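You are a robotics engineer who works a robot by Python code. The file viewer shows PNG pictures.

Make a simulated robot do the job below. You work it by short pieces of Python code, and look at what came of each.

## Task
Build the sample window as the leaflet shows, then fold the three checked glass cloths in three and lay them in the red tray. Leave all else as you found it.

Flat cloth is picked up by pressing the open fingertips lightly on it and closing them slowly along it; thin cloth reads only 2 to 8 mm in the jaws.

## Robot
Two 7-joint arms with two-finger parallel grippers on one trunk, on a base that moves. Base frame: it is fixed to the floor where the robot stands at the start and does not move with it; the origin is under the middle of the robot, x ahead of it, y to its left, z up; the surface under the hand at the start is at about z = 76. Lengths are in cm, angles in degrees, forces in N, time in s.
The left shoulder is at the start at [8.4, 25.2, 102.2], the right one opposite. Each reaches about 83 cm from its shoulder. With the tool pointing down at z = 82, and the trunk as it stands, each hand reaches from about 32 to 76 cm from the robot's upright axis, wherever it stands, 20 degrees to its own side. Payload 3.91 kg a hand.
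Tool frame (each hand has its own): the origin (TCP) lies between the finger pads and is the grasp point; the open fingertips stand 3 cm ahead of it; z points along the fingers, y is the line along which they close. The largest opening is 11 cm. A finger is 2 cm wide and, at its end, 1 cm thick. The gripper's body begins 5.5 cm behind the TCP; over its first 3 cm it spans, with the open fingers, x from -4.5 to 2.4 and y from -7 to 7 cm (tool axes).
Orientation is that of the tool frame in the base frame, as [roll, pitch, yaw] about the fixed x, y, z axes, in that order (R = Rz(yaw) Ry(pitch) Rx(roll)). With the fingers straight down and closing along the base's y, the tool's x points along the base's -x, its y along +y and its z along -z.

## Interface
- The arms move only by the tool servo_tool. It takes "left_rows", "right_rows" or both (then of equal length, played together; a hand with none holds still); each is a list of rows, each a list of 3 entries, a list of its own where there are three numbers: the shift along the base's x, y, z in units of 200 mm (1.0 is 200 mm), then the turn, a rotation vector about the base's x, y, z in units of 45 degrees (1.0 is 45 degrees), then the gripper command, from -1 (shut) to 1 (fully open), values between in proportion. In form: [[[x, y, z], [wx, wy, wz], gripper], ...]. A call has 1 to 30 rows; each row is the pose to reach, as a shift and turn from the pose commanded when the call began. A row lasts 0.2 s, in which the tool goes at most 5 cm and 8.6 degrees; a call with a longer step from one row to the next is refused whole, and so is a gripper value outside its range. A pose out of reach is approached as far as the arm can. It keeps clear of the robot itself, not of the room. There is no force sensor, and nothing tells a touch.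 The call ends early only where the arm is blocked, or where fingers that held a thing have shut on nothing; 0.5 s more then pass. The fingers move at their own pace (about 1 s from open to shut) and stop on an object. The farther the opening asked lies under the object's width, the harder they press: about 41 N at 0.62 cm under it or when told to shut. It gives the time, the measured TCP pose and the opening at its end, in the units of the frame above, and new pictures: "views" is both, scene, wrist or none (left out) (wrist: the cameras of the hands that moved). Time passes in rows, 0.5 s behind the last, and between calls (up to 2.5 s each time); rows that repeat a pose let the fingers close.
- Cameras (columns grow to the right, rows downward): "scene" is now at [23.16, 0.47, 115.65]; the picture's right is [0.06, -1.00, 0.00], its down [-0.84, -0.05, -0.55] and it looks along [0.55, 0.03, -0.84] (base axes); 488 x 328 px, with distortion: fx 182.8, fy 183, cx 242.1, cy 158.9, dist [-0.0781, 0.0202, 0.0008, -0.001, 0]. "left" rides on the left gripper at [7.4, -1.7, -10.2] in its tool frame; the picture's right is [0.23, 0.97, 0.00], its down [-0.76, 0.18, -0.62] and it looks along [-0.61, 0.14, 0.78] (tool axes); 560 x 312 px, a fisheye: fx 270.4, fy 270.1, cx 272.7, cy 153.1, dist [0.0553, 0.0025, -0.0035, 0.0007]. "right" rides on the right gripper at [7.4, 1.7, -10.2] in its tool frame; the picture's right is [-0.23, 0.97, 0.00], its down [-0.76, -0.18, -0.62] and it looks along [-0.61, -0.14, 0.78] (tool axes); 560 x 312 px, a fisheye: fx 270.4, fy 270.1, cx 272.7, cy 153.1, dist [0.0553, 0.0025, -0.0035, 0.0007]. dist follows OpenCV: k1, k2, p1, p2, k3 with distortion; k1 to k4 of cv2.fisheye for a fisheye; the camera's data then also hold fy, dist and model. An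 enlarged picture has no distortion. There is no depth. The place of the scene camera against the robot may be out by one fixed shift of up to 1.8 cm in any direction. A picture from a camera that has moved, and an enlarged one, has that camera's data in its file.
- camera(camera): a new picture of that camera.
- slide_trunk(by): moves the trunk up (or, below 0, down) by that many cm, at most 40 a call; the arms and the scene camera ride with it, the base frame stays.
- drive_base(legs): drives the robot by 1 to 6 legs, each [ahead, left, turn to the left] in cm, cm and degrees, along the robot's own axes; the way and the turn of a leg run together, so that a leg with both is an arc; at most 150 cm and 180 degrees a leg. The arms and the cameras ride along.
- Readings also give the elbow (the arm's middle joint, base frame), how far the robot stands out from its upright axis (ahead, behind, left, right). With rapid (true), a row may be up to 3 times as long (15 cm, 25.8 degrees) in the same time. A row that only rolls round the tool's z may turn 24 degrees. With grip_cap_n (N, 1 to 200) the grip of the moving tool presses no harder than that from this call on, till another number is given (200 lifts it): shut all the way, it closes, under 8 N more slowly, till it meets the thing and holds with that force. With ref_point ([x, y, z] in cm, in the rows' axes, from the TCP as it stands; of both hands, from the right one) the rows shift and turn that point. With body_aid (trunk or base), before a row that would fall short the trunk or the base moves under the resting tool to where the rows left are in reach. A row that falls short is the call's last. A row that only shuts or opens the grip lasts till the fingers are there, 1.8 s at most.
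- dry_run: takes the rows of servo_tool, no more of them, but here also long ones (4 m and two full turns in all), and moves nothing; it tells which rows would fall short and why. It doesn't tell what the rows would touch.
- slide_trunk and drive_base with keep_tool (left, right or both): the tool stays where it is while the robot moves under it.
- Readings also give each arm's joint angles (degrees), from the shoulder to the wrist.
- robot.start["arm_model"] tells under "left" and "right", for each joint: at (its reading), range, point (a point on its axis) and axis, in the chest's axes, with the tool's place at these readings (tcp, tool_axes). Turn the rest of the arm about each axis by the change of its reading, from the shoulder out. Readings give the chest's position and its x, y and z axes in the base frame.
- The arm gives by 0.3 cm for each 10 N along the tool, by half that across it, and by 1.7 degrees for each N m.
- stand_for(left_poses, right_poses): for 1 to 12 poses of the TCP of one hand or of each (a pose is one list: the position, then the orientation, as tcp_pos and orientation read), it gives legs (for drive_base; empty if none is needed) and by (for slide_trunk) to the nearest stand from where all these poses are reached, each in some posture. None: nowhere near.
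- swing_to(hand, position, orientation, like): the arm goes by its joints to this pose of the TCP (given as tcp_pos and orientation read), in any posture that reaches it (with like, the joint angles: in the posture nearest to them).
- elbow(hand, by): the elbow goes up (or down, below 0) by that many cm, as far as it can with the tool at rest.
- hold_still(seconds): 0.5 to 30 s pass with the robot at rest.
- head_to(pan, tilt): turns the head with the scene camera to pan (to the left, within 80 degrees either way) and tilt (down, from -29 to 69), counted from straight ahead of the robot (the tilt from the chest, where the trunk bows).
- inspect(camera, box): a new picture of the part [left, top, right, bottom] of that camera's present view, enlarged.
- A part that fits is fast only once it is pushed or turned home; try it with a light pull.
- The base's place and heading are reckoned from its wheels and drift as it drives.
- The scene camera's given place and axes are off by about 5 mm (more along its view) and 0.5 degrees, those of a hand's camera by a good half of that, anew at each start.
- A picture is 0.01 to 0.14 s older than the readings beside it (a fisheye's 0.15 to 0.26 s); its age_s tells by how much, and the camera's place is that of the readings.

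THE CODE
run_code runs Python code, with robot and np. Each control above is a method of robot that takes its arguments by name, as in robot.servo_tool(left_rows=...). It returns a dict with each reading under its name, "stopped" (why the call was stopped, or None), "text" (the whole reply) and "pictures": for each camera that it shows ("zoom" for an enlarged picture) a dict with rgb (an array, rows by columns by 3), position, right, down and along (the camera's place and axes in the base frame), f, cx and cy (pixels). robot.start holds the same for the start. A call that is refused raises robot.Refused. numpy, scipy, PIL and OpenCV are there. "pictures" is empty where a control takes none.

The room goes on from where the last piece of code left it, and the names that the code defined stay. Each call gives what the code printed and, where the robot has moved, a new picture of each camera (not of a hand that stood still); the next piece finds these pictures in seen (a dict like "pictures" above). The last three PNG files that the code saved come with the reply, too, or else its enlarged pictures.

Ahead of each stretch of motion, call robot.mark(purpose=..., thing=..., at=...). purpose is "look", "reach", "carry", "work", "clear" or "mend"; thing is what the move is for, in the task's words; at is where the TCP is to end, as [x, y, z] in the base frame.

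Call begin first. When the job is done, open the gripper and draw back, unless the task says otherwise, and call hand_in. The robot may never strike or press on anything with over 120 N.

Request:
begin()

```text
The code runs in /workdir/runs/start0.
clock: 0.0
left_tcp_pos: [44.77, 40.03, 95.74]
left_orientation: [-180.0, -0.1, 179.7]
left_width: 10.98
left_joint angles: [114.9, 70.8, -55.8, 110.9, 96.4, -114.7, 40.2]
left_elbow: [21.7, 55.81, 101.69]
right_tcp_pos: [53.82, -5.75, 94.77]
right_orientation: [-179.9, 0.2, 179.7]
right_width: 10.98
right_joint angles: [120.1, 14.4, -63.4, 86.5, 83.4, -115.2, 69.8]
right_elbow: [41.29, -30.9, 101.0]
trunk travel left (down, up): [-28.2, 23.2]
robot x, y, heading: [0.08, 0.32, 0.1]
stands out: [58.0, 32.0, 63.0, 38.0]
chest position: [6.71, 0.0, 103.35]
chest axes: [[0.8238, 0.0, -0.5669], [0.0, 1.0, 0.0], [0.5669, 0.0, 0.8238]]
head pan, tilt: [3.3, 56.9]
at 0 s; pictures: scene, right, left
```

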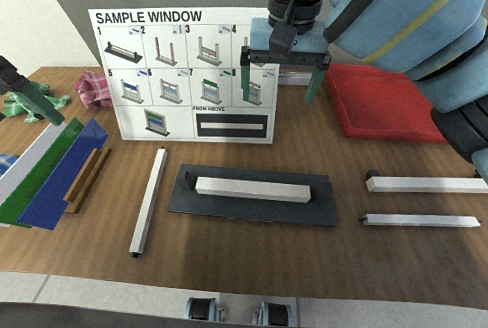

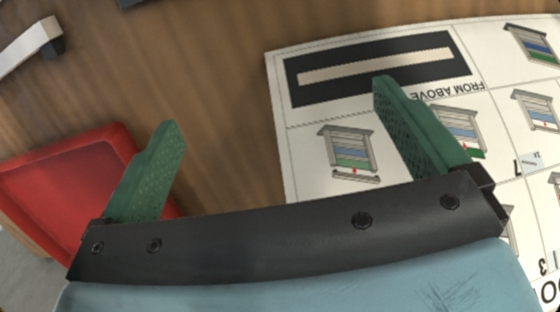

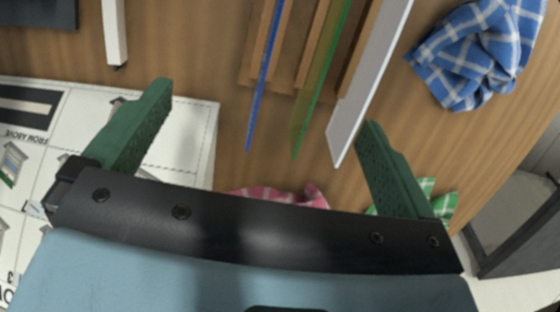

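```python
from PIL import Image
import cv2
print(robot.start.keys())
print(robot.start['arm_model'])
r=robot.inspect(camera='scene',box=[85,0,200,77]); Image.fromarray(r['pictures']['zoom']['rgb']).save('a.png')
print(r['pictures']['zoom']['rgb'].shape)
r=robot.inspect(camera='scene',box=[170,0,285,77]); Image.fromarray(r['pictures']['zoom']['rgb']).save('b.png')
r=robot.inspect(camera='scene',box=[90,15,290,150]); Image.fromarray(r['pictures']['zoom']['rgb']).save('c.png')
print(r['text'])
```

```text
dict_keys(['stopped', 'text', 'clock', 'left_tcp_pos', 'left_orientation', 'left_width', 'left_joint angles', 'left_elbow', 'right_tcp_pos', 'right_orientation', 'right_width', 'right_joint angles', 'right_elbow', 'trunk travel left (down, up)', 'robot x, y, heading', 'stands out', 'chest position', 'chest axes', 'head pan, tilt', 'pictures', 'arm_model'])
{'left': {'at': [114.94, 70.79, -55.8, 110.9, 96.39, -114.67, 40.25], 'range': [[-66.0, 170.0], [-23.0, 147.0], [-147.0, 147.0], [2.0, 144.0], [-164.0, 164.0], [-115.0, 115.0], [-172.0, 172.0]], 'point': [[2.0, 18.2, 0.0], [2.0, 25.2, 0.0], [4.98, 34.63, 1.39], [13.34, 55.81, 7.13], [17.96, 52.36, 15.64], [24.93, 40.01, 30.98], [28.04, 40.01, 26.44]], 'axis': [[0.0, -1.0, 0.0], [-0.4217, 0.0, 0.9067], [-0.2983, -0.9443, -0.1388], [0.8301, -0.1849, -0.5261], [-0.3337, 0.591, -0.7344], [-0.5363, -0.7597, -0.3677], [-0.5652, -0.0003, 0.825]], 'slides': [False, False, False, False, False, False, False], 'tcp': [35.67, 40.01, 15.31], 'tool_axes': [[-0.825, 0.0055, -0.5652], [0.0044, 1.0, 0.0034], [0.5652, 0.0003, -0.825]]}, 'right': {'at': [120.12, 14.39, -63.37, 86.48, 83.36, -115.17, 69.81], 'range': [[-66.0, 170.0], [-23.0, 147.0], [-147.0, 147.0], [2.0, 144.0], [-164.0, 164.0], [-115.0, 115.0], [-172.0, 172.0]], 'point':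 [[2.0, -18.2, 0.0], [2.0, -25.2, 0.0], [10.37, -27.68, 4.85], [29.79, -30.87, 17.67], [32.49, -23.43, 24.23], [32.88, -5.7, 35.26], [36.01, -5.71, 30.74]], 'axis': [[0.0, -1.0, 0.0], [0.5018, 0.0, -0.865], [0.8379, -0.2486, 0.486], [-0.5449, -0.4341, 0.7174], [0.0189, 0.849, 0.5281], [0.7697, -0.3495, 0.5343], [0.5696, -0.0024, -0.8219]], 'slides': [False, False, False, False, False, False, False], 'tcp': [43.7, -5.74, 19.64], 'tool_axes': [[-0.8219, 0.0047, -0.5696], [0.0052, 1.0, 0.0007], [0.5696, -0.0024, -0.8219]]}}
(327, 488, 3)
2.24 times; it has an f, cx and cy of its own
at 0 s; pictures: a.png, b.png, c.png
```

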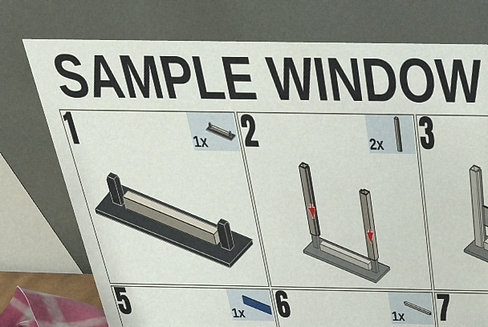

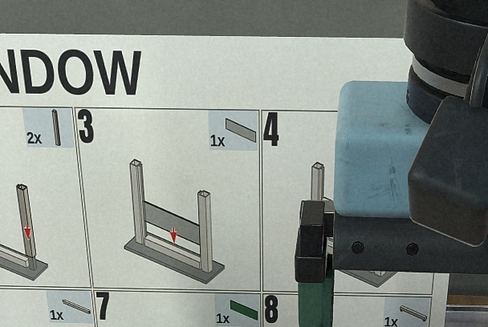

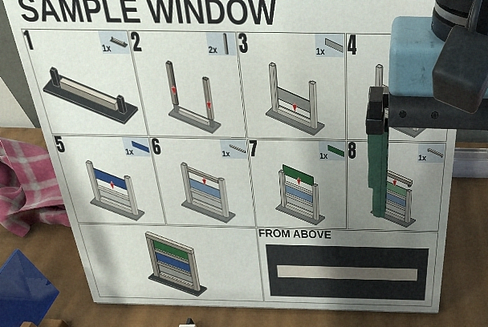

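```python
def Z(cam,box,name=None,scale=2):
    r=robot.inspect(camera=cam,box=list(map(int,box))); p=r['pictures']['zoom']
    im=Image.fromarray(p['rgb'])
    if scale!=1: im=im.resize((int(im.width*scale),int(im.height*scale)),Image.BICUBIC)
    if name: im.save(name)
    return p
def ZM(cam,boxes,name,cols=2):
    ims=[Z(cam,b)['rgb'] for b in boxes]
    H=max(i.shape[0] for i in ims);W=max(i.shape[1] for i in ims)
    rows=(len(ims)+cols-1)//cols
    o=np.zeros((H*rows,W*cols,3),np.uint8)
    for k,i in enumerate(ims): o[(k//cols)*H:(k//cols)*H+i.shape[0],(k%cols)*W:(k%cols)*W+i.shape[1]]=i
    Image.fromarray(o).save(name)
ZM('scene',[[96,22,160,66],[132,22,196,66],[180,22,244,66],[100,66,164,110],[140,66,204,110],[182,66,246,110]],'a.png',3)
ZM('scene',[[220,66,284,110],[125,102,189,146],[192,102,274,146]],'b.png',3)
ZM('right',[[280,110,400,190],[280,30,480,120],[400,80,520,170],[480,5,560,70]],'c.png',2)
```

```text
at 0 s; pictures: a.png, b.png, c.png
```

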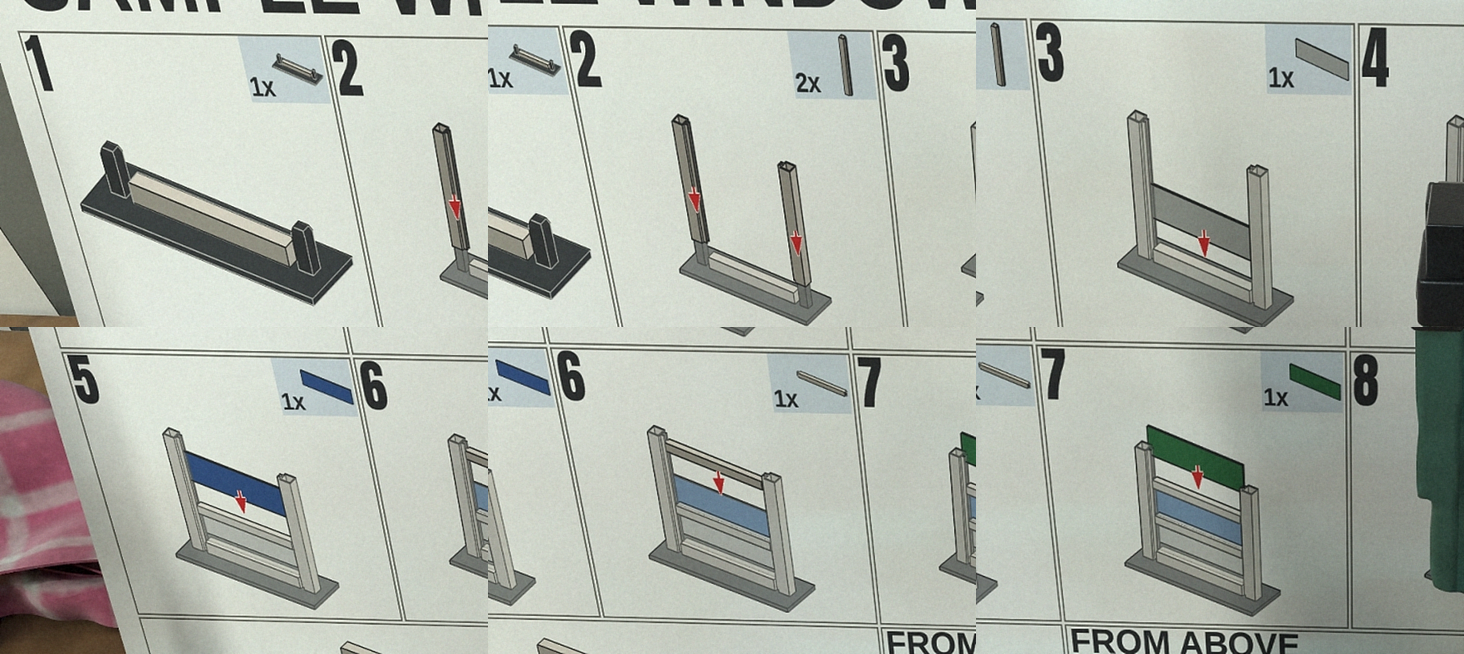

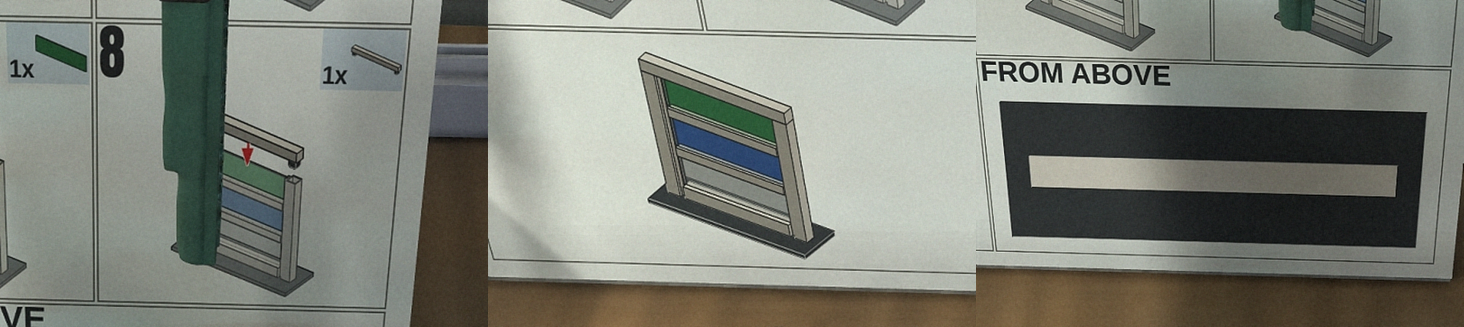

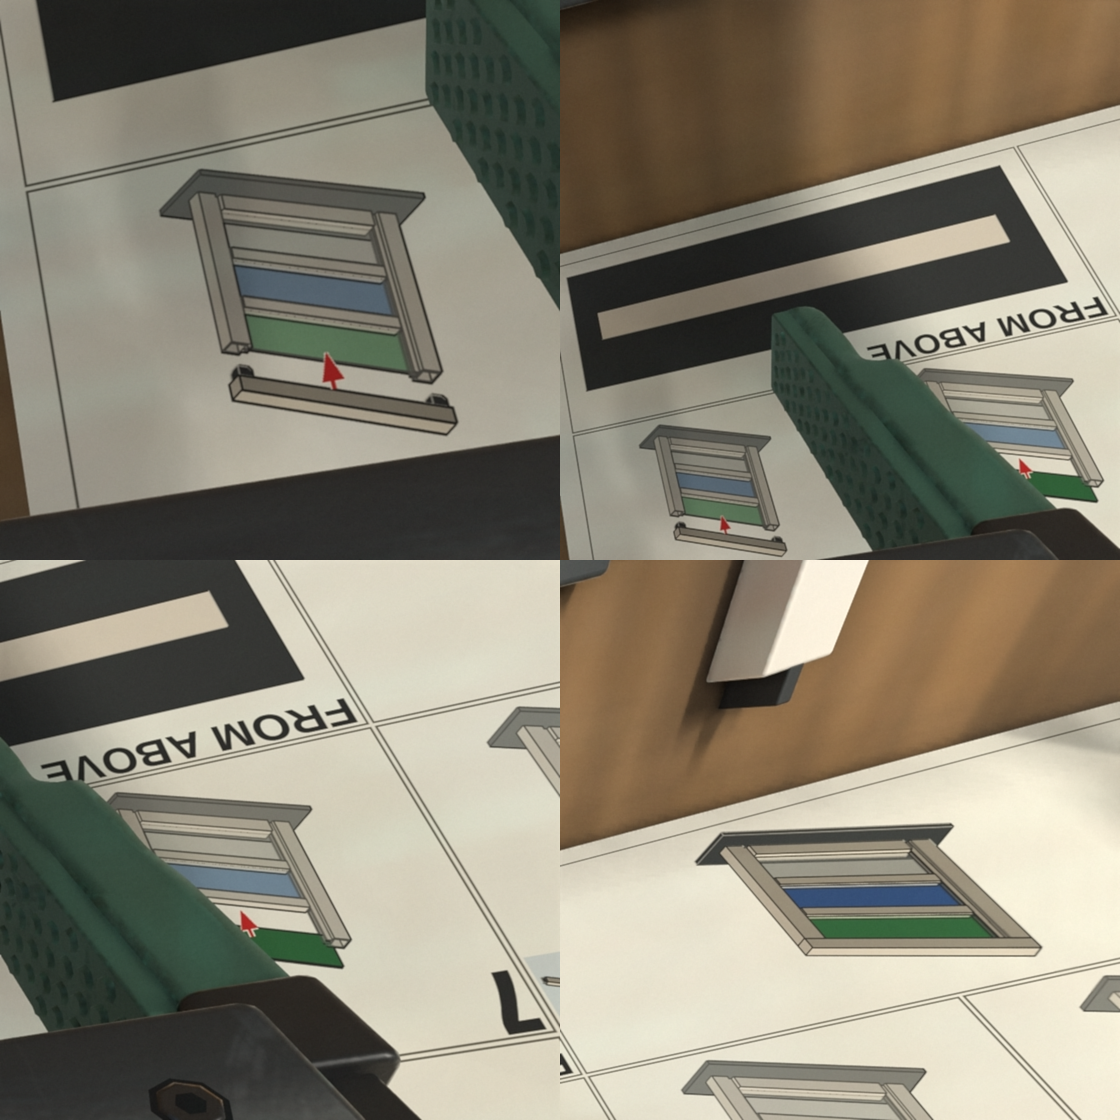

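```python
p=Z('scene',[155,140,345,250],'a.png',3)
p=Z('scene',[345,140,488,250],'b.png',3)
p=Z('scene',[0,100,180,270],'c.png',2.5)
```

```text
at 0 s; pictures: a.png, b.png, c.png
```

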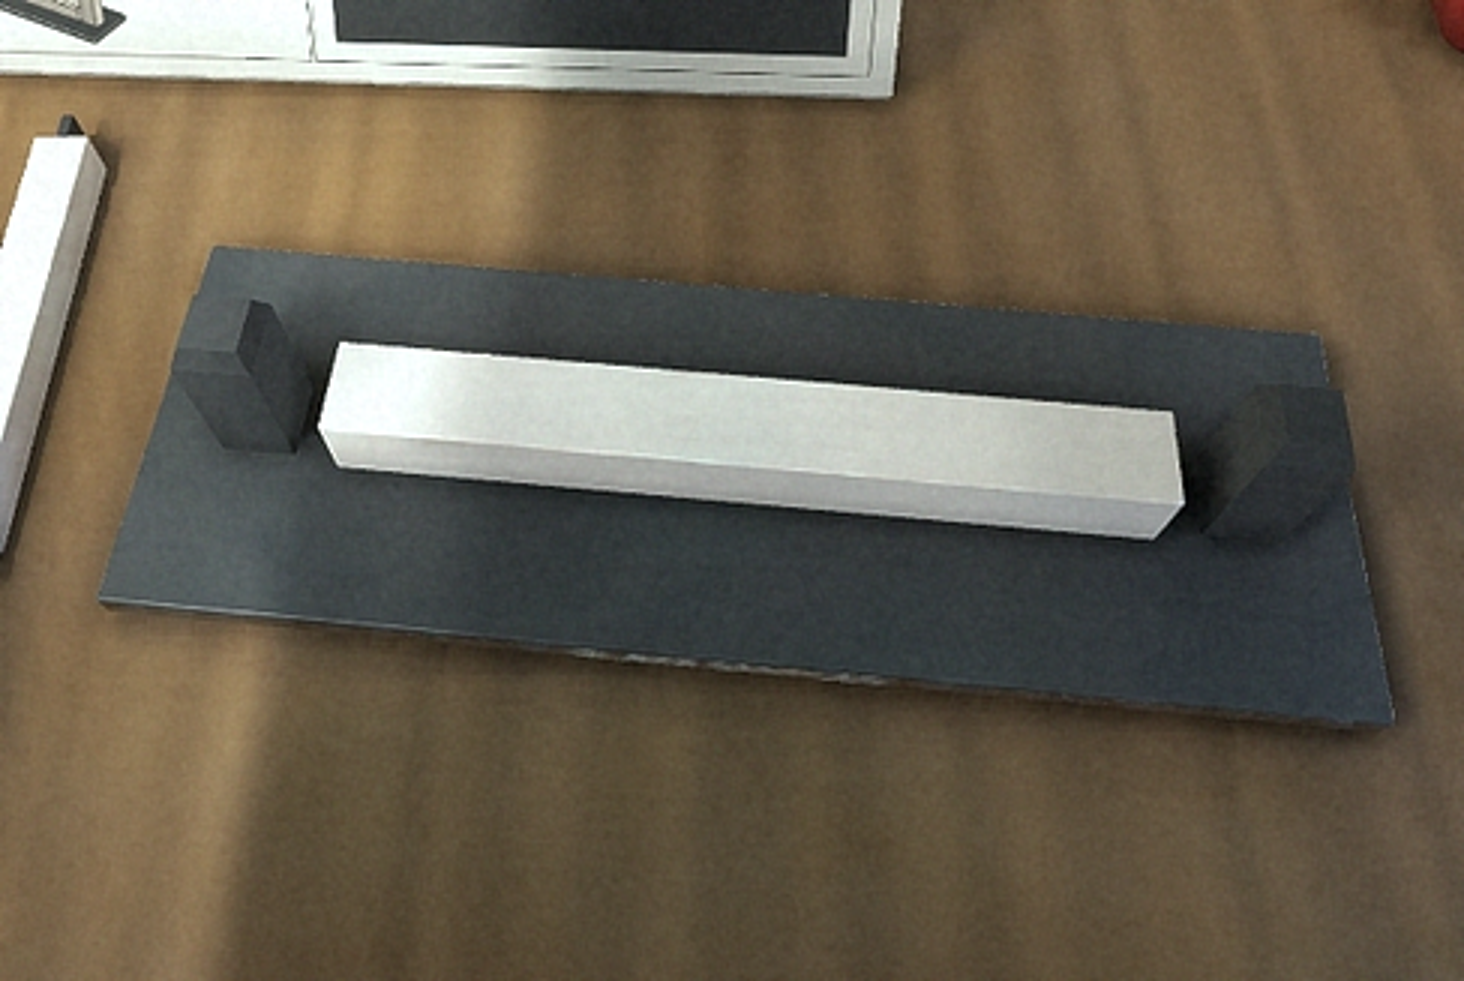

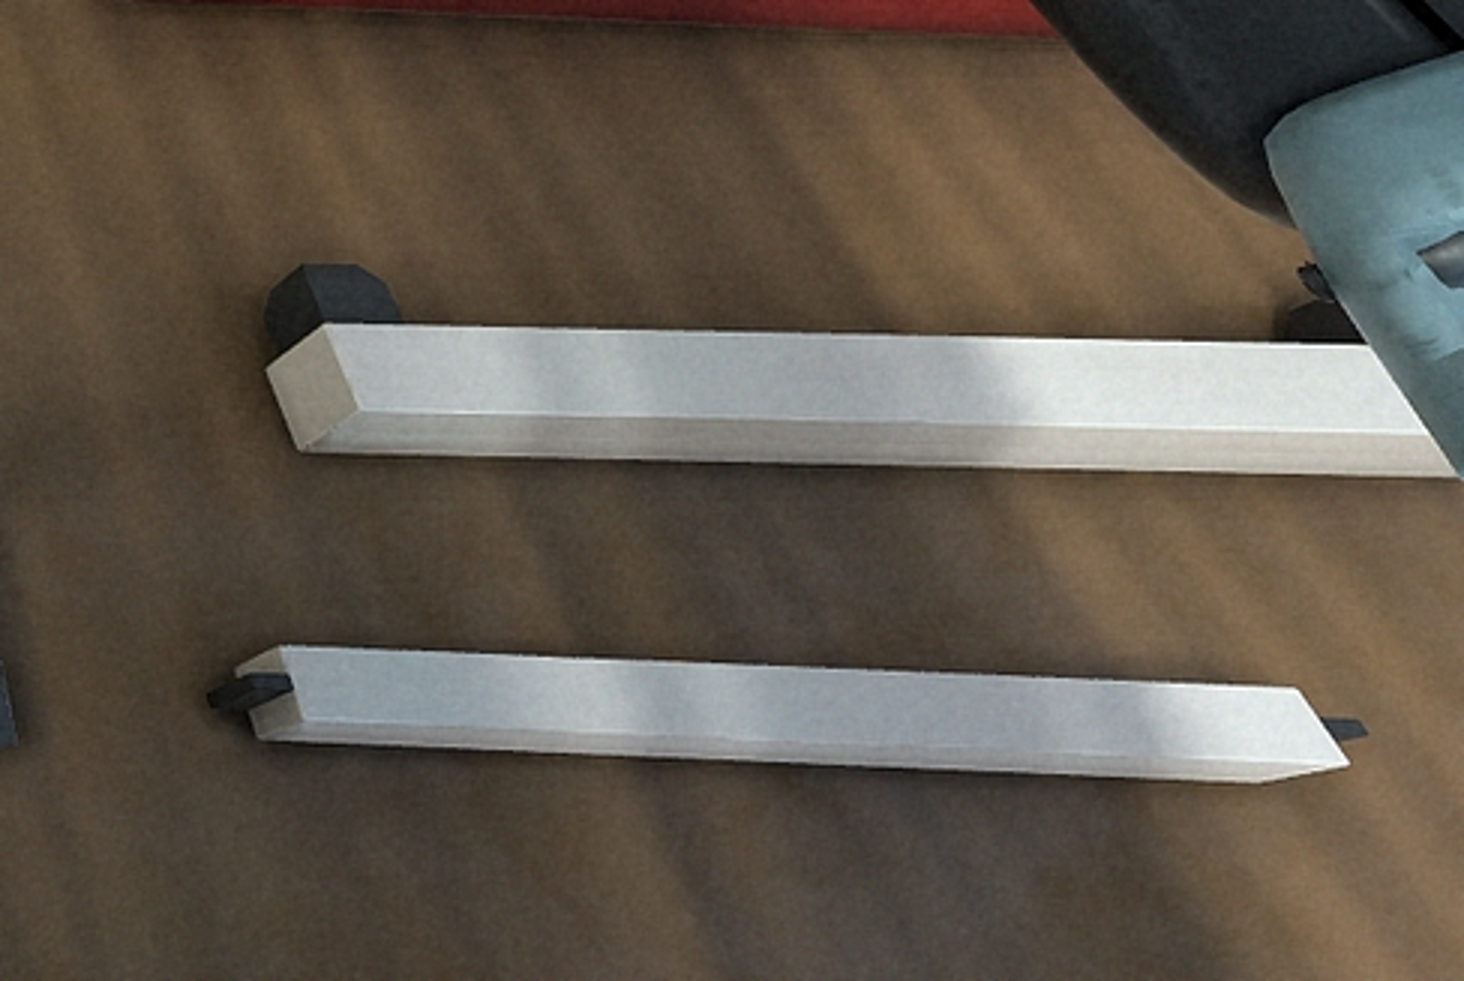

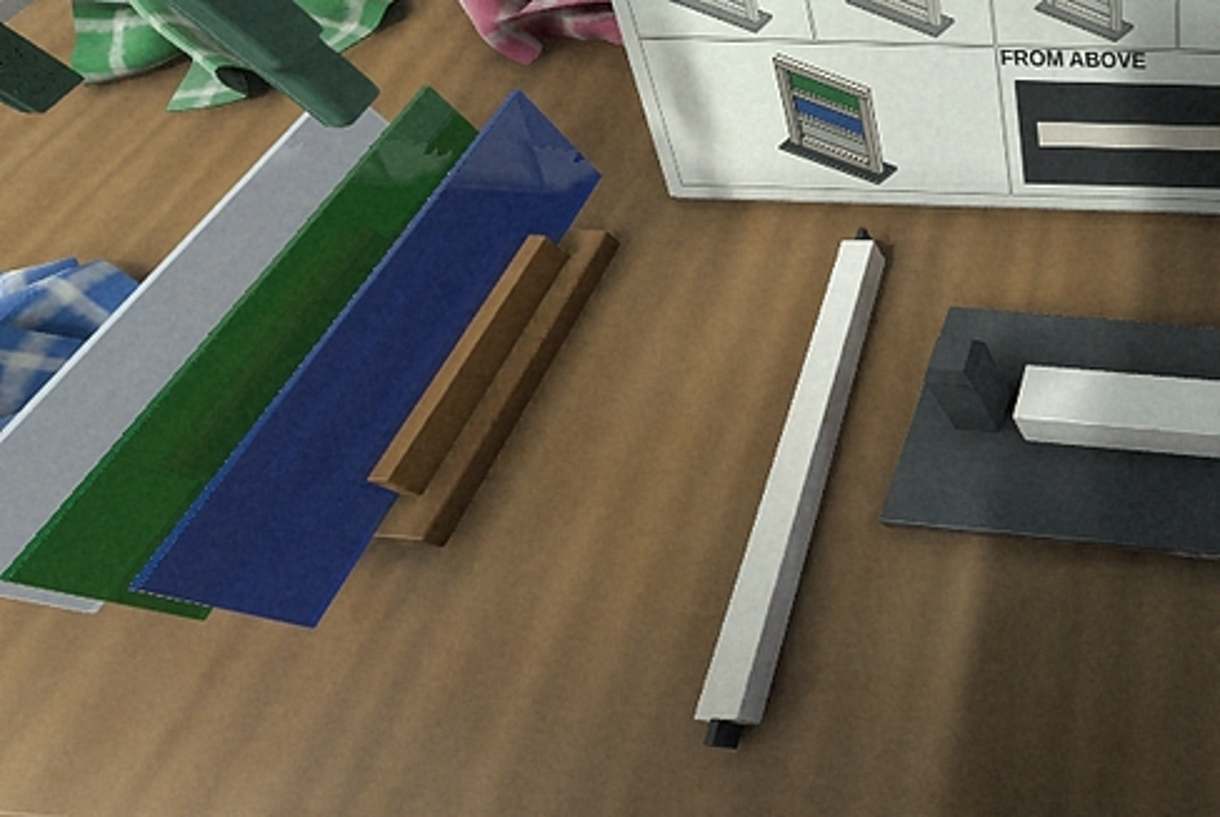

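```python
p=Z('scene',[260,50,340,104],'a.png',2.5)
p=Z('scene',[0,40,130,130],'b.png',2.5)
S0=robot.start
for k,v in S0['pictures'].items(): print(k,{a:b for a,b in v.items() if a!='rgb'})
print({a:b for a,b in p.items() if a!='rgb'})
```

```text
scene {'position': array([ 23.16,   0.47, 115.65]), 'right': array([ 0.0582, -0.9983,  0.    ]), 'down': array([-0.8363, -0.0488, -0.5461]), 'along': array([ 0.5452,  0.0318, -0.8377]), 'f': 182.8, 'cx': 242.1, 'cy': 158.9, 'fy': 183.0, 'dist': array([-0.0781,  0.0202,  0.0008, -0.001 ,  0.    ]), 'model': 'radial', 'age_s': 0.041}
right {'position': array([ 46.48,  -3.95, 104.99]), 'right': array([ 2.319e-01,  9.728e-01, -9.000e-04]), 'down': array([ 0.7587, -0.1803,  0.626 ]), 'along': array([ 0.6088, -0.1459, -0.7798]), 'f': 270.4, 'cx': 272.7, 'cy': 153.1, 'fy': 270.1, 'dist': array([ 0.0553,  0.0025, -0.0035,  0.0007]), 'model': 'fisheye', 'age_s': 0.23}
left {'position': array([ 37.45,  38.39, 106.  ]), 'right': array([-0.2217,  0.9751,  0.0016]), 'down': array([0.7638, 0.1727, 0.6219]), 'along': array([ 0.6061,  0.1392, -0.7831]), 'f': 270.4, 'cx': 272.7, 'cy': 153.1, 'fy': 270.1, 'dist': array([ 0.0553,  0.0025, -0.0035,  0.0007]), 'model': 'fisheye', 'age_s': 0.2}
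{'position': array([ 23.16,   0.47, 115.65]), 'right': array([ 0.0582, -0.9983,  0.    ]), 'down': array([-0.8363, -0.0488, -0.5461]), 'along': array([ 0.5452,  0.0318, -0.8377]), 'f': 607.7, 'cx': 869.0, 'cy': 426.4, 'age_s': 0.041}
at 0 s; pictures: a.png, b.png
```

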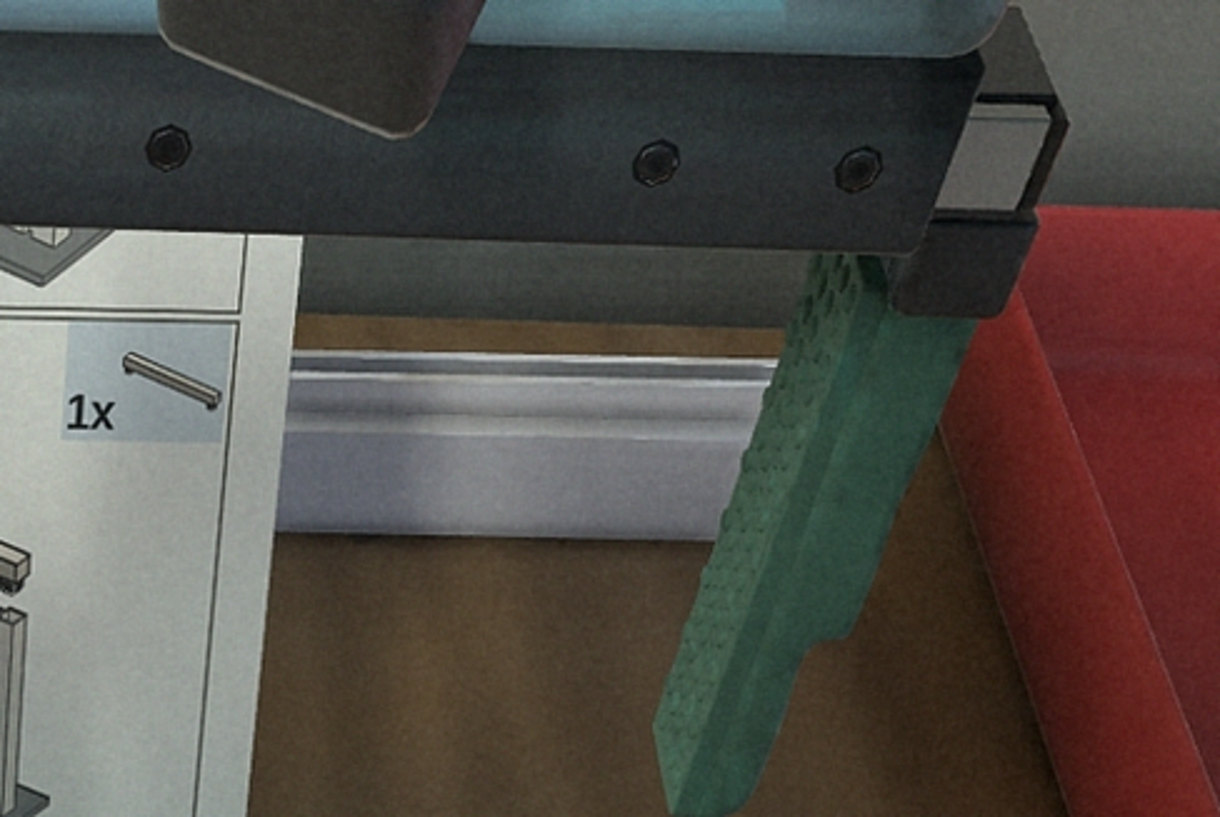

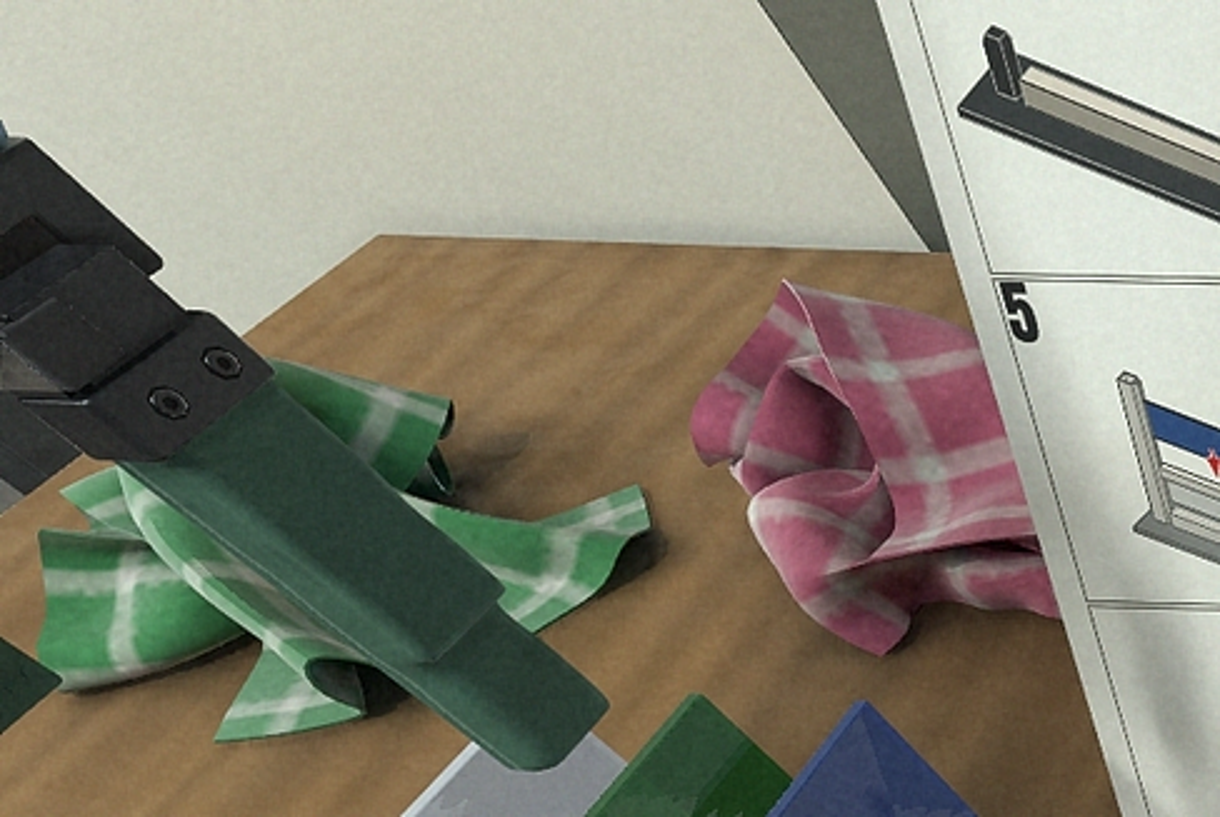

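```python
robot.mark(purpose='look',thing='window parts and cloths on the table',at=[53.8,-5.7,94.8])
r1=robot.head_to(pan=-45,tilt=50); Image.fromarray(r1['pictures']['scene']['rgb']).resize((1220,820),Image.BICUBIC).save('a.png')
print(r1['text'])
```

```text
clock: 1.6
left_tcp_pos: [44.77, 40.03, 95.74]
left_orientation: [-180.0, -0.1, 179.7]
left_width: 10.98
left_joint angles: [114.9, 70.8, -55.8, 110.9, 96.4, -114.7, 40.2]
left_elbow: [21.7, 55.81, 101.69]
right_tcp_pos: [53.82, -5.75, 94.77]
right_orientation: [-179.9, 0.2, 179.7]
right_width: 10.98
right_joint angles: [120.1, 14.4, -63.4, 86.5, 83.4, -115.2, 69.8]
right_elbow: [41.29, -30.9, 101.0]
trunk travel left (down, up): [-28.2, 23.2]
robot x, y, heading: [0.08, 0.32, 0.1]
stands out: [58.0, 32.0, 63.0, 38.0]
chest position: [6.71, 0.0, 103.35]
chest axes: [[0.8238, 0.0, -0.5668], [0.0, 1.0, 0.0], [0.5668, 0.0, 0.8238]]
head pan, tilt: [-45.1, 49.9]
at 2 s; pictures: scene, a.png
```

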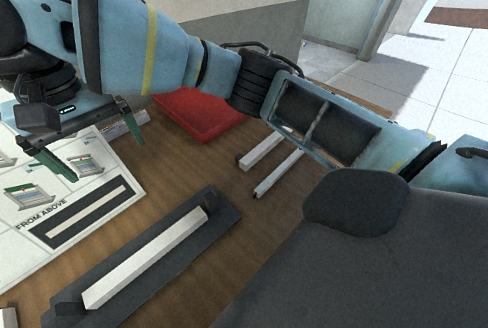

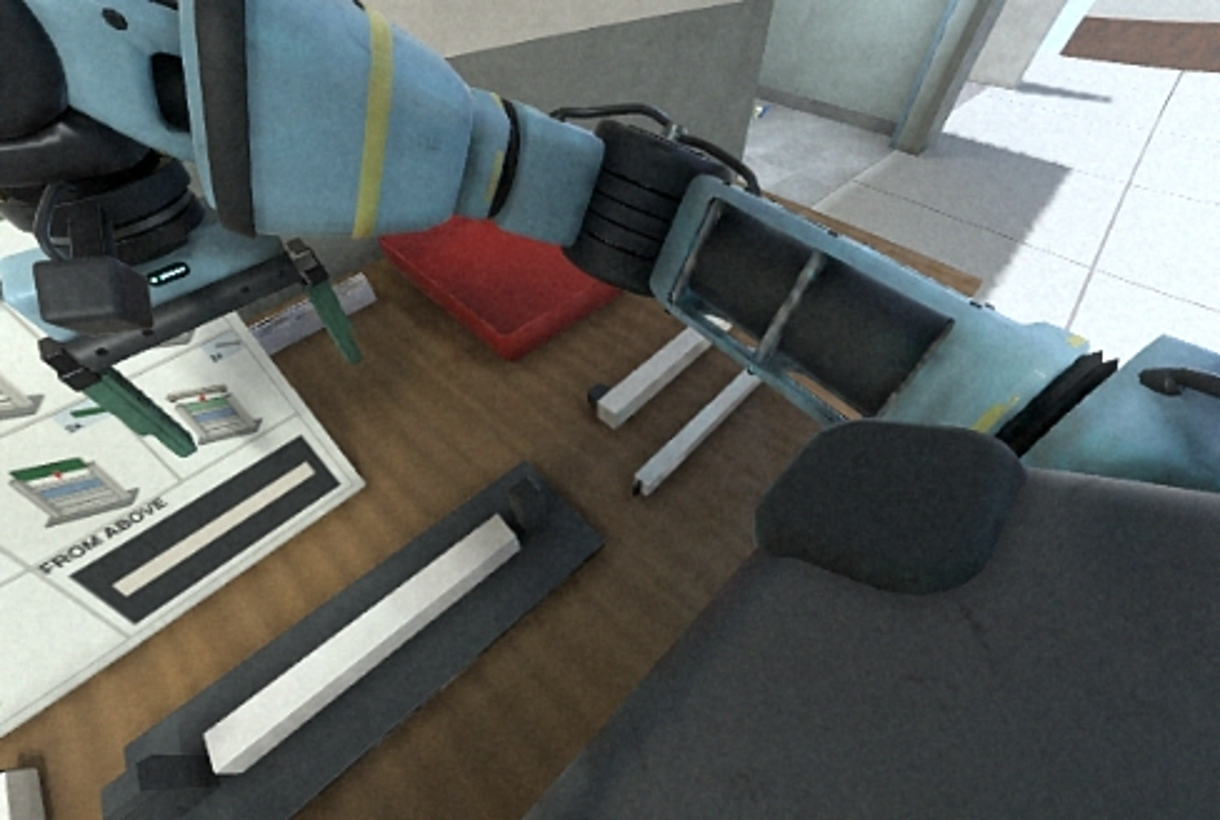

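```python
Z('scene',[95,95,165,145],'a.png',2.5)
Z('scene',[260,70,400,190],'b.png',2.5)
r2=robot.head_to(pan=40,tilt=48); Image.fromarray(r2['pictures']['scene']['rgb']).resize((1220,820),Image.BICUBIC).save('c.png')
```

```text
at 4 s; pictures: scene, a.png, b.png, c.png
```

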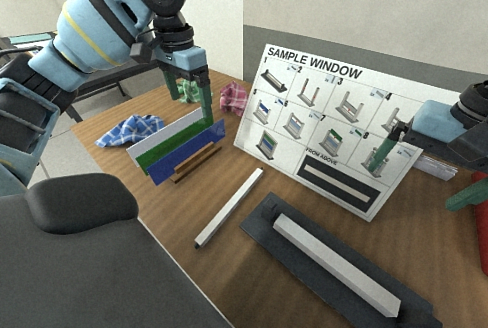

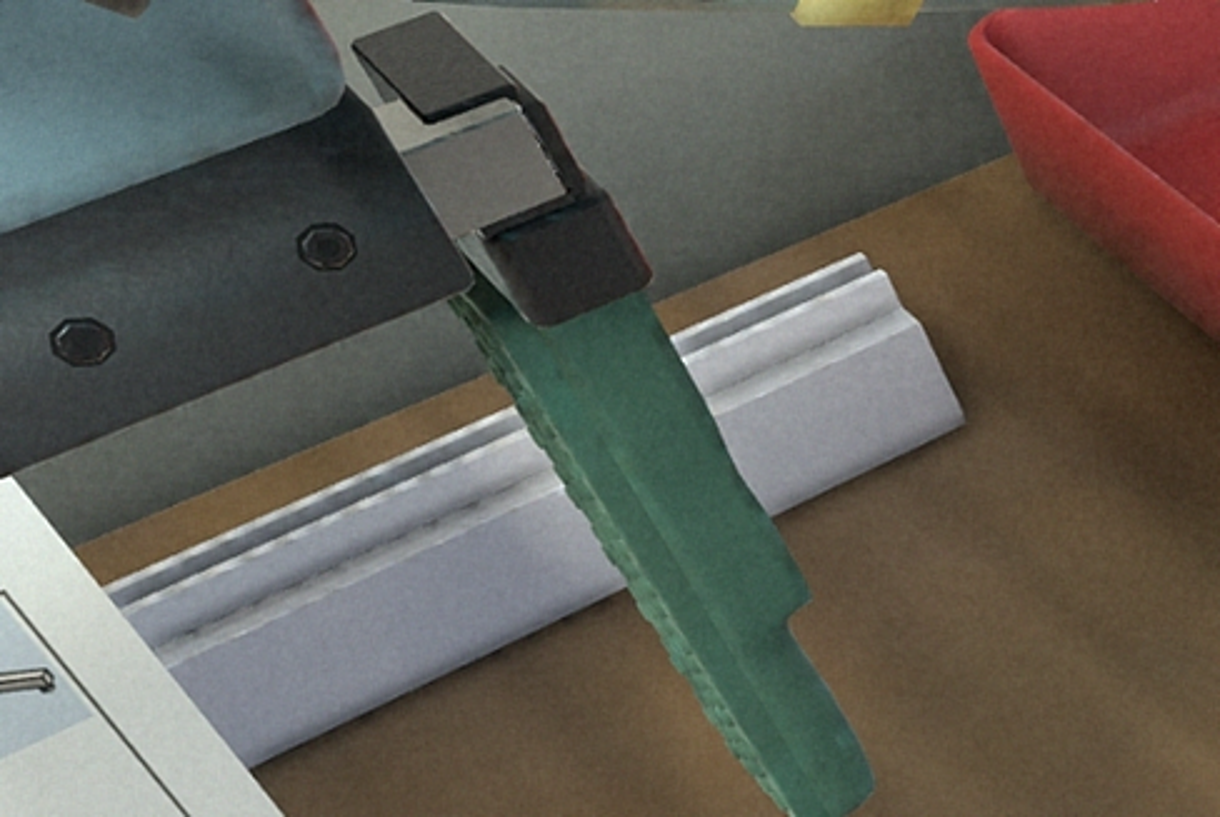

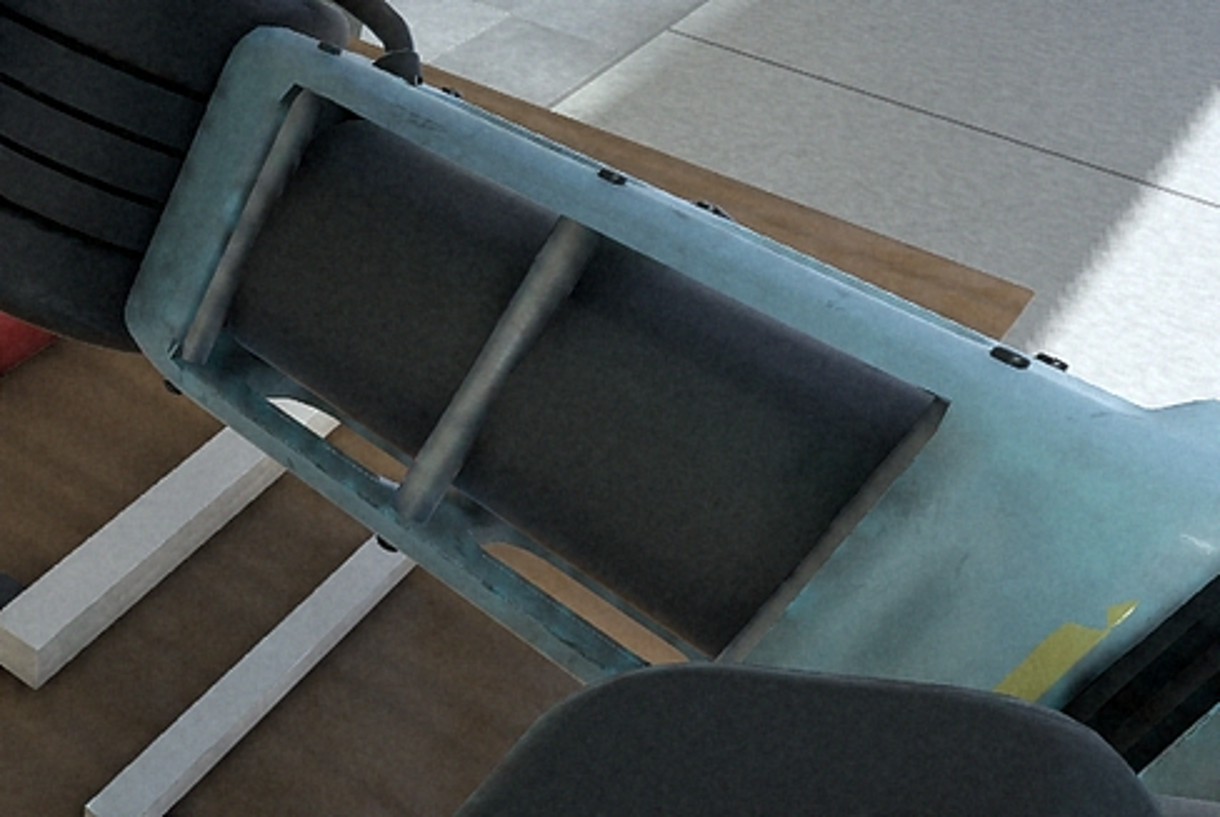

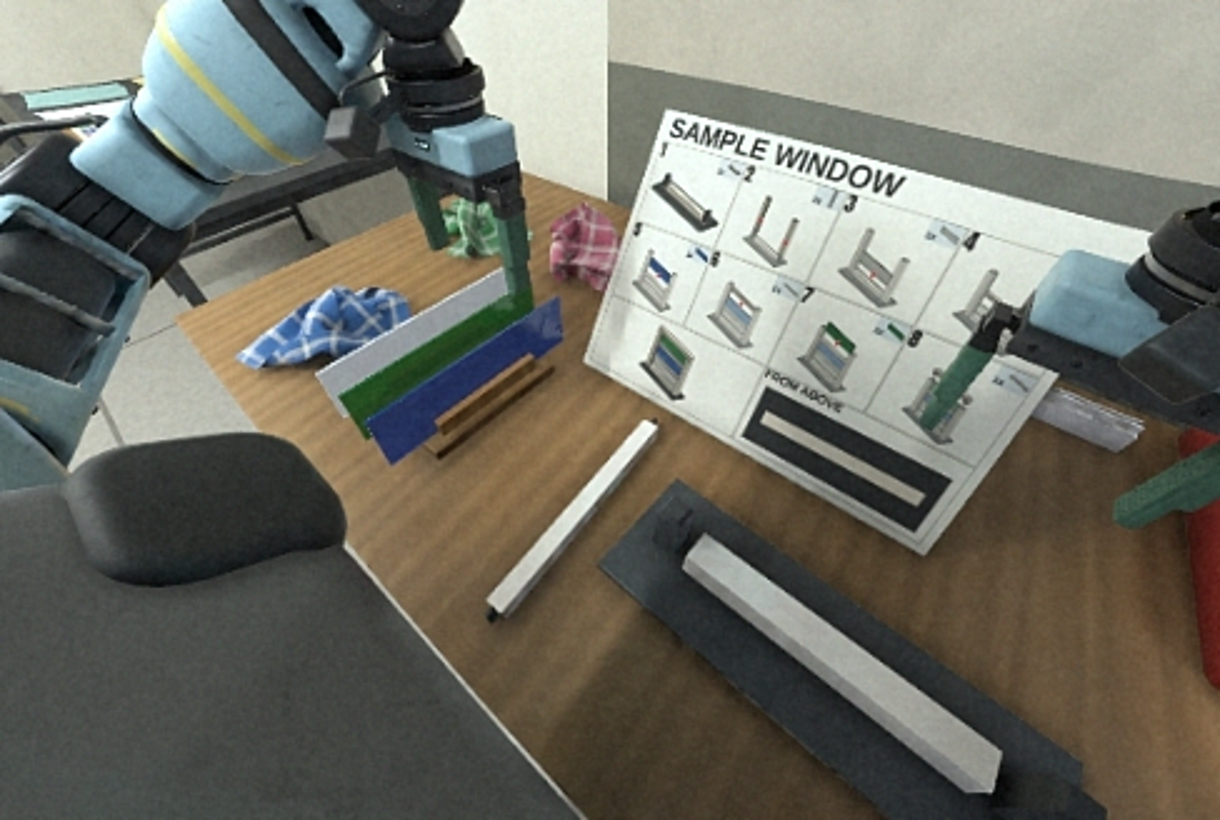

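```python
from scipy.spatial.transform import Rotation as Rot, Slerp
np.set_printoptions(precision=2,suppress=True)
def ray(p,u,v):
    f=p['f'];fy=p.get('fy',f)
    K=np.array([[f,0,p['cx']],[0,fy,p['cy']],[0,0,1.]])
    pt=np.array([[[u,v]]],float)
    if p.get('model')=='fisheye': x,y=cv2.fisheye.undistortPoints(pt,K,np.array(p['dist'],float))[0,0]
    elif p.get('model')=='radial': x,y=cv2.undistortPointsIter(pt,K,np.array(p['dist'],float),None,None,(3,100,1e-9))[0,0]
    else: x,y=(u-p['cx'])/f,(v-p['cy'])/fy
    d=x*np.array(p['right'])+y*np.array(p['down'])+np.array(p['along'])
    return np.array(p['position'],float),d/np.linalg.norm(d)
def onz(p,u,v,z,s=1):
    o,d=ray(p,(u+.5)/s-.5,(v+.5)/s-.5); return o+d*(z-o[2])/d[2]
def proj(p,X):
    X=np.atleast_2d(np.array(X,float))-p['position']
    c=np.stack([X@p['right'],X@p['down'],X@p['along']],1)
    f=p['f'];fy=p.get('fy',f)
    K=np.array([[f,0,p['cx']],[0,fy,p['cy']],[0,0,1.]])
    if p.get('model')=='fisheye': return cv2.fisheye.projectPoints(c[None],np.zeros(3),np.zeros(3),K,np.array(p['dist'],float))[0][0]
    if p.get('model')=='radial': return cv2.projectPoints(c,np.zeros(3),np.zeros(3),K,np.array(p['dist'],float))[0][:,0]
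    return np.stack([f*c[:,0]/c[:,2]+p['cx'],fy*c[:,1]/c[:,2]+p['cy']],1)
def tri(rays):
    A=np.zeros((3,3));b=np.zeros(3)
    for o,d in rays:
        M=np.eye(3)-np.outer(d,d);A+=M;b+=M@o
    X=np.linalg.solve(A,b)
    return X,[round(float(np.linalg.norm(np.cross(X-o,d))),2) for o,d in rays]
s0=S0['pictures']['scene']; s1=r1['pictures']['scene']; s2=r2['pictures']['scene']
print(s1['position'],s2['position'])
for n,(u,v) in dict(tblFL=(0,272),tblFR=(487,308),tblBL=(41,67),tblB=(300,70),leafBL=(122,140),leafBR=(272,143),baseFL=(167,211),baseFR=(336,226),baseBL=(181,164),baseBR=(328,176),trayFL=(347,137),up=(290,84),pink=(100,95),green=(35,108)).items():
    print(n,onz(s0,u,v,76))
print('tblFL',onz(s2,178,318,76,2.5),'blue',onz(s2,330,335,77,2.5),'tblFR',onz(s1,982,280,76,2.5),'up end',onz(s1,377,298,76,2.5),onz(s2,1120,451,76,2.5))
print('leaf top L',tri([ray(s0,88.5,9.5),ray(s2,667/2.5,110/2.5)]))
print('leaf bot L',tri([ray(s0,122,140),ray(s2,584/2.5,360/2.5)]))
print('leaf bot R',tri([ray(s0,272,143.5),ray(s2,923/2.5,555/2.5),ray(s1,365/2.5,486/2.5),ray(S0['pictures']['right'],265,52)]))
```

```text
[ 21.41  -6.44 116.7 ] [ 22.15   5.98 117.02]
tblFL [20.21 47.24 76.  ]
tblFR [ 20.26 -43.06  76.  ]
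tblBL [91.34 91.41 76.  ]
tblB [ 92.06 -18.41  76.  ]
leafBL [53.45 36.77 76.  ]
leafBR [54.66 -5.94 76.  ]
baseFL [34.26 17.78 76.  ]
baseFR [ 33.04 -19.12  76.  ]
baseBL [46.5  17.51 76.  ]
baseBR [ 45.16 -19.63  76.  ]
trayFL [ 58.3  -27.91  76.  ]
up [ 82.33 -13.5   76.  ]
pink [73.29 54.29 76.  ]
green [65.89 74.78 76.  ]
tblFL [21.11 90.94 76.  ] blue [34.34 66.13 77.  ] tblFR [ 20.47 -90.57  76.  ] up end [ 82.88 -20.57  76.  ] [ 82.93 -21.99  76.  ]
leaf top L (array([ 64.89,  33.65, 103.54]), [0.03, 0.03])
leaf bot L (array([49.92, 32.44, 80.81]), [0.12, 0.12])
leaf bot R (array([54.6 , -6.09, 76.16]), [0.25, 0.47, 1.05, 0.92])
at 4 s; pictures: none, as the robot has not moved
```

```python
def eul(R): return Rot.from_matrix(R).as_euler('xyz',degrees=True)
def Re(e): return Rot.from_euler('xyz',e,degrees=True).as_matrix()
def Rzy(z,y):
    z=np.array(z,float);z/=np.linalg.norm(z);y=np.array(y,float);y=y-z*(y@z);y/=np.linalg.norm(y)
    return np.stack([np.cross(y,z),y,z],1)
def Rzx(z,x):
    z=np.array(z,float);z/=np.linalg.norm(z);x=np.array(x,float);x=x-z*(x@z);x/=np.linalg.norm(x)
    return np.stack([x,np.cross(z,x),z],1)
def RV(v): return Rot.from_rotvec(np.radians(np.array(v,float))).as_matrix()
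for a in (45,30,0):
    z=[0,np.sin(np.radians(a)),-np.cos(np.radians(a))]
    R=Rzx(z,[0,1,0.2])
    r=robot.stand_for(right_poses=[[84,-15,78.5]+list(eul(R))]); print(a,eul(R),r['text'])
r=robot.dry_run(right_rows=[[[30/20,-10/20,-14/20],[0,0,0],1]]);print(r['text'])
r=robot.dry_run(right_rows=[[[30/20,-10/20,-14/20],[0,0,-2],1]]);print(r['text'])
```

```text
45 [180. -45.  90.] legs: [[22.5, -7.5, 0.0], [0.0, 0.0, 15.0]]
by: 10.0
30 [180. -30.  90.] legs: [[22.5, 0.0, 0.0], [0.0, 0.0, 15.0]]
by: 10.0
0 [180.   0.  90.] legs: [[22.5, 0.0, 0.0], [0.0, 0.0, 15.0]]
by: 10.0
right hand would fall short: row 1 (row 1: the arm is stretched; short by 14.6 cm and 0.0 degrees; no clear posture reaches the last pose from here; it does with the base 20.0 cm ahead and 0.0 to the left; with body_aid the robot looks for a place from which the rows are in reach)
right hand would fall short: row 1 (row 1: the arm is stretched; short by 14.7 cm and 38.0 degrees; no clear posture reaches the last pose from here; it does with the base 20.0 cm ahead and 0.0 to the left; with body_aid the robot looks for a place from which the rows are in reach)
at 4 s; pictures: scene
```

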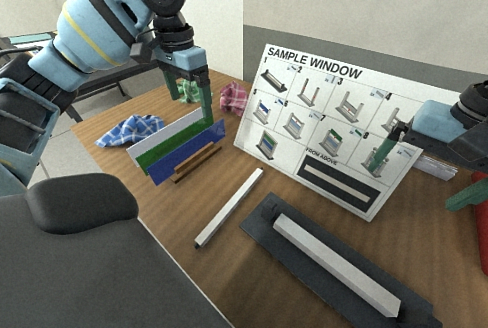

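```python
def ortho(p,x0,x1,y0,y1,z,ppc,grid=0):
    H=int((x1-x0)*ppc);W=int((y1-y0)*ppc)
    xs=x1-(np.arange(H)+.5)/ppc; ys=y1-(np.arange(W)+.5)/ppc
    X,Y=np.meshgrid(xs,ys,indexing='ij')
    P=np.stack([X,Y,np.full_like(X,z)],-1).reshape(-1,3)-p['position']
    a=P@p['right'];b=P@p['down'];c=P@p['along']
    ok=c>1e-3;c=np.where(ok,c,1);x=a/c;y=b/c
    if p.get('model')=='fisheye':
        r=np.hypot(x,y)+1e-9;t=np.arctan(r);k=p['dist'];td=t*(1+k[0]*t**2+k[1]*t**4+k[2]*t**6+k[3]*t**8);x=x*td/r;y=y*td/r
    elif p.get('model')=='radial':
        k=p['dist'];r2=x*x+y*y;g=1+k[0]*r2+k[1]*r2**2+k[4]*r2**3
        x,y=x*g+2*k[2]*x*y+k[3]*(r2+2*x*x),y*g+k[2]*(r2+2*y*y)+2*k[3]*x*y
    u=np.where(ok,p['f']*x+p['cx'],-9).reshape(H,W).astype(np.float32);v=np.where(ok,p.get('fy',p['f'])*y+p['cy'],-9).reshape(H,W).astype(np.float32)
    o=cv2.remap(p['rgb'],u,v,cv2.INTER_CUBIC)
    if grid: o=addgrid(o,x0,x1,y0,y1,ppc,grid)
    return o
def addgrid(o,x0,x1,y0,y1,ppc,grid):
    o=o.copy();ov=o.copy();H,W=o.shape[:2]
    for x in np.arange(np.ceil(x0/grid)*grid,x1,grid):
        r=int(round((x1-x)*ppc-.5));cv2.line(ov,(0,r),(W,r),(255,255,0),1)
    for y in np.arange(np.ceil(y0/grid)*grid,y1+1e-6,grid):
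        c=int(round((y1-y)*ppc-.5));cv2.line(ov,(c,0),(c,H),(255,255,0),1)
    o=cv2.addWeighted(o,.7,ov,.3,0)
    for x in np.arange(np.ceil(x0/grid)*grid,x1,grid):
        cv2.putText(o,'%g'%x,(2,int((x1-x)*ppc)-2),0,.4,(255,255,0),1)
    for y in np.arange(np.ceil(y0/grid)*grid,y1+1e-6,grid):
        cv2.putText(o,'%g'%y,(int((y1-y)*ppc)+2,12),0,.4,(255,255,0),1)
    return o
o=np.vstack([ortho(p,15,95,-95,95,76,6,10) for p in (s0,s1)])
Image.fromarray(o).save('a.png')
Z('scene',[90,95,240,195],'b.png',3)
```

```text
at 4 s; pictures: a.png, b.png
```

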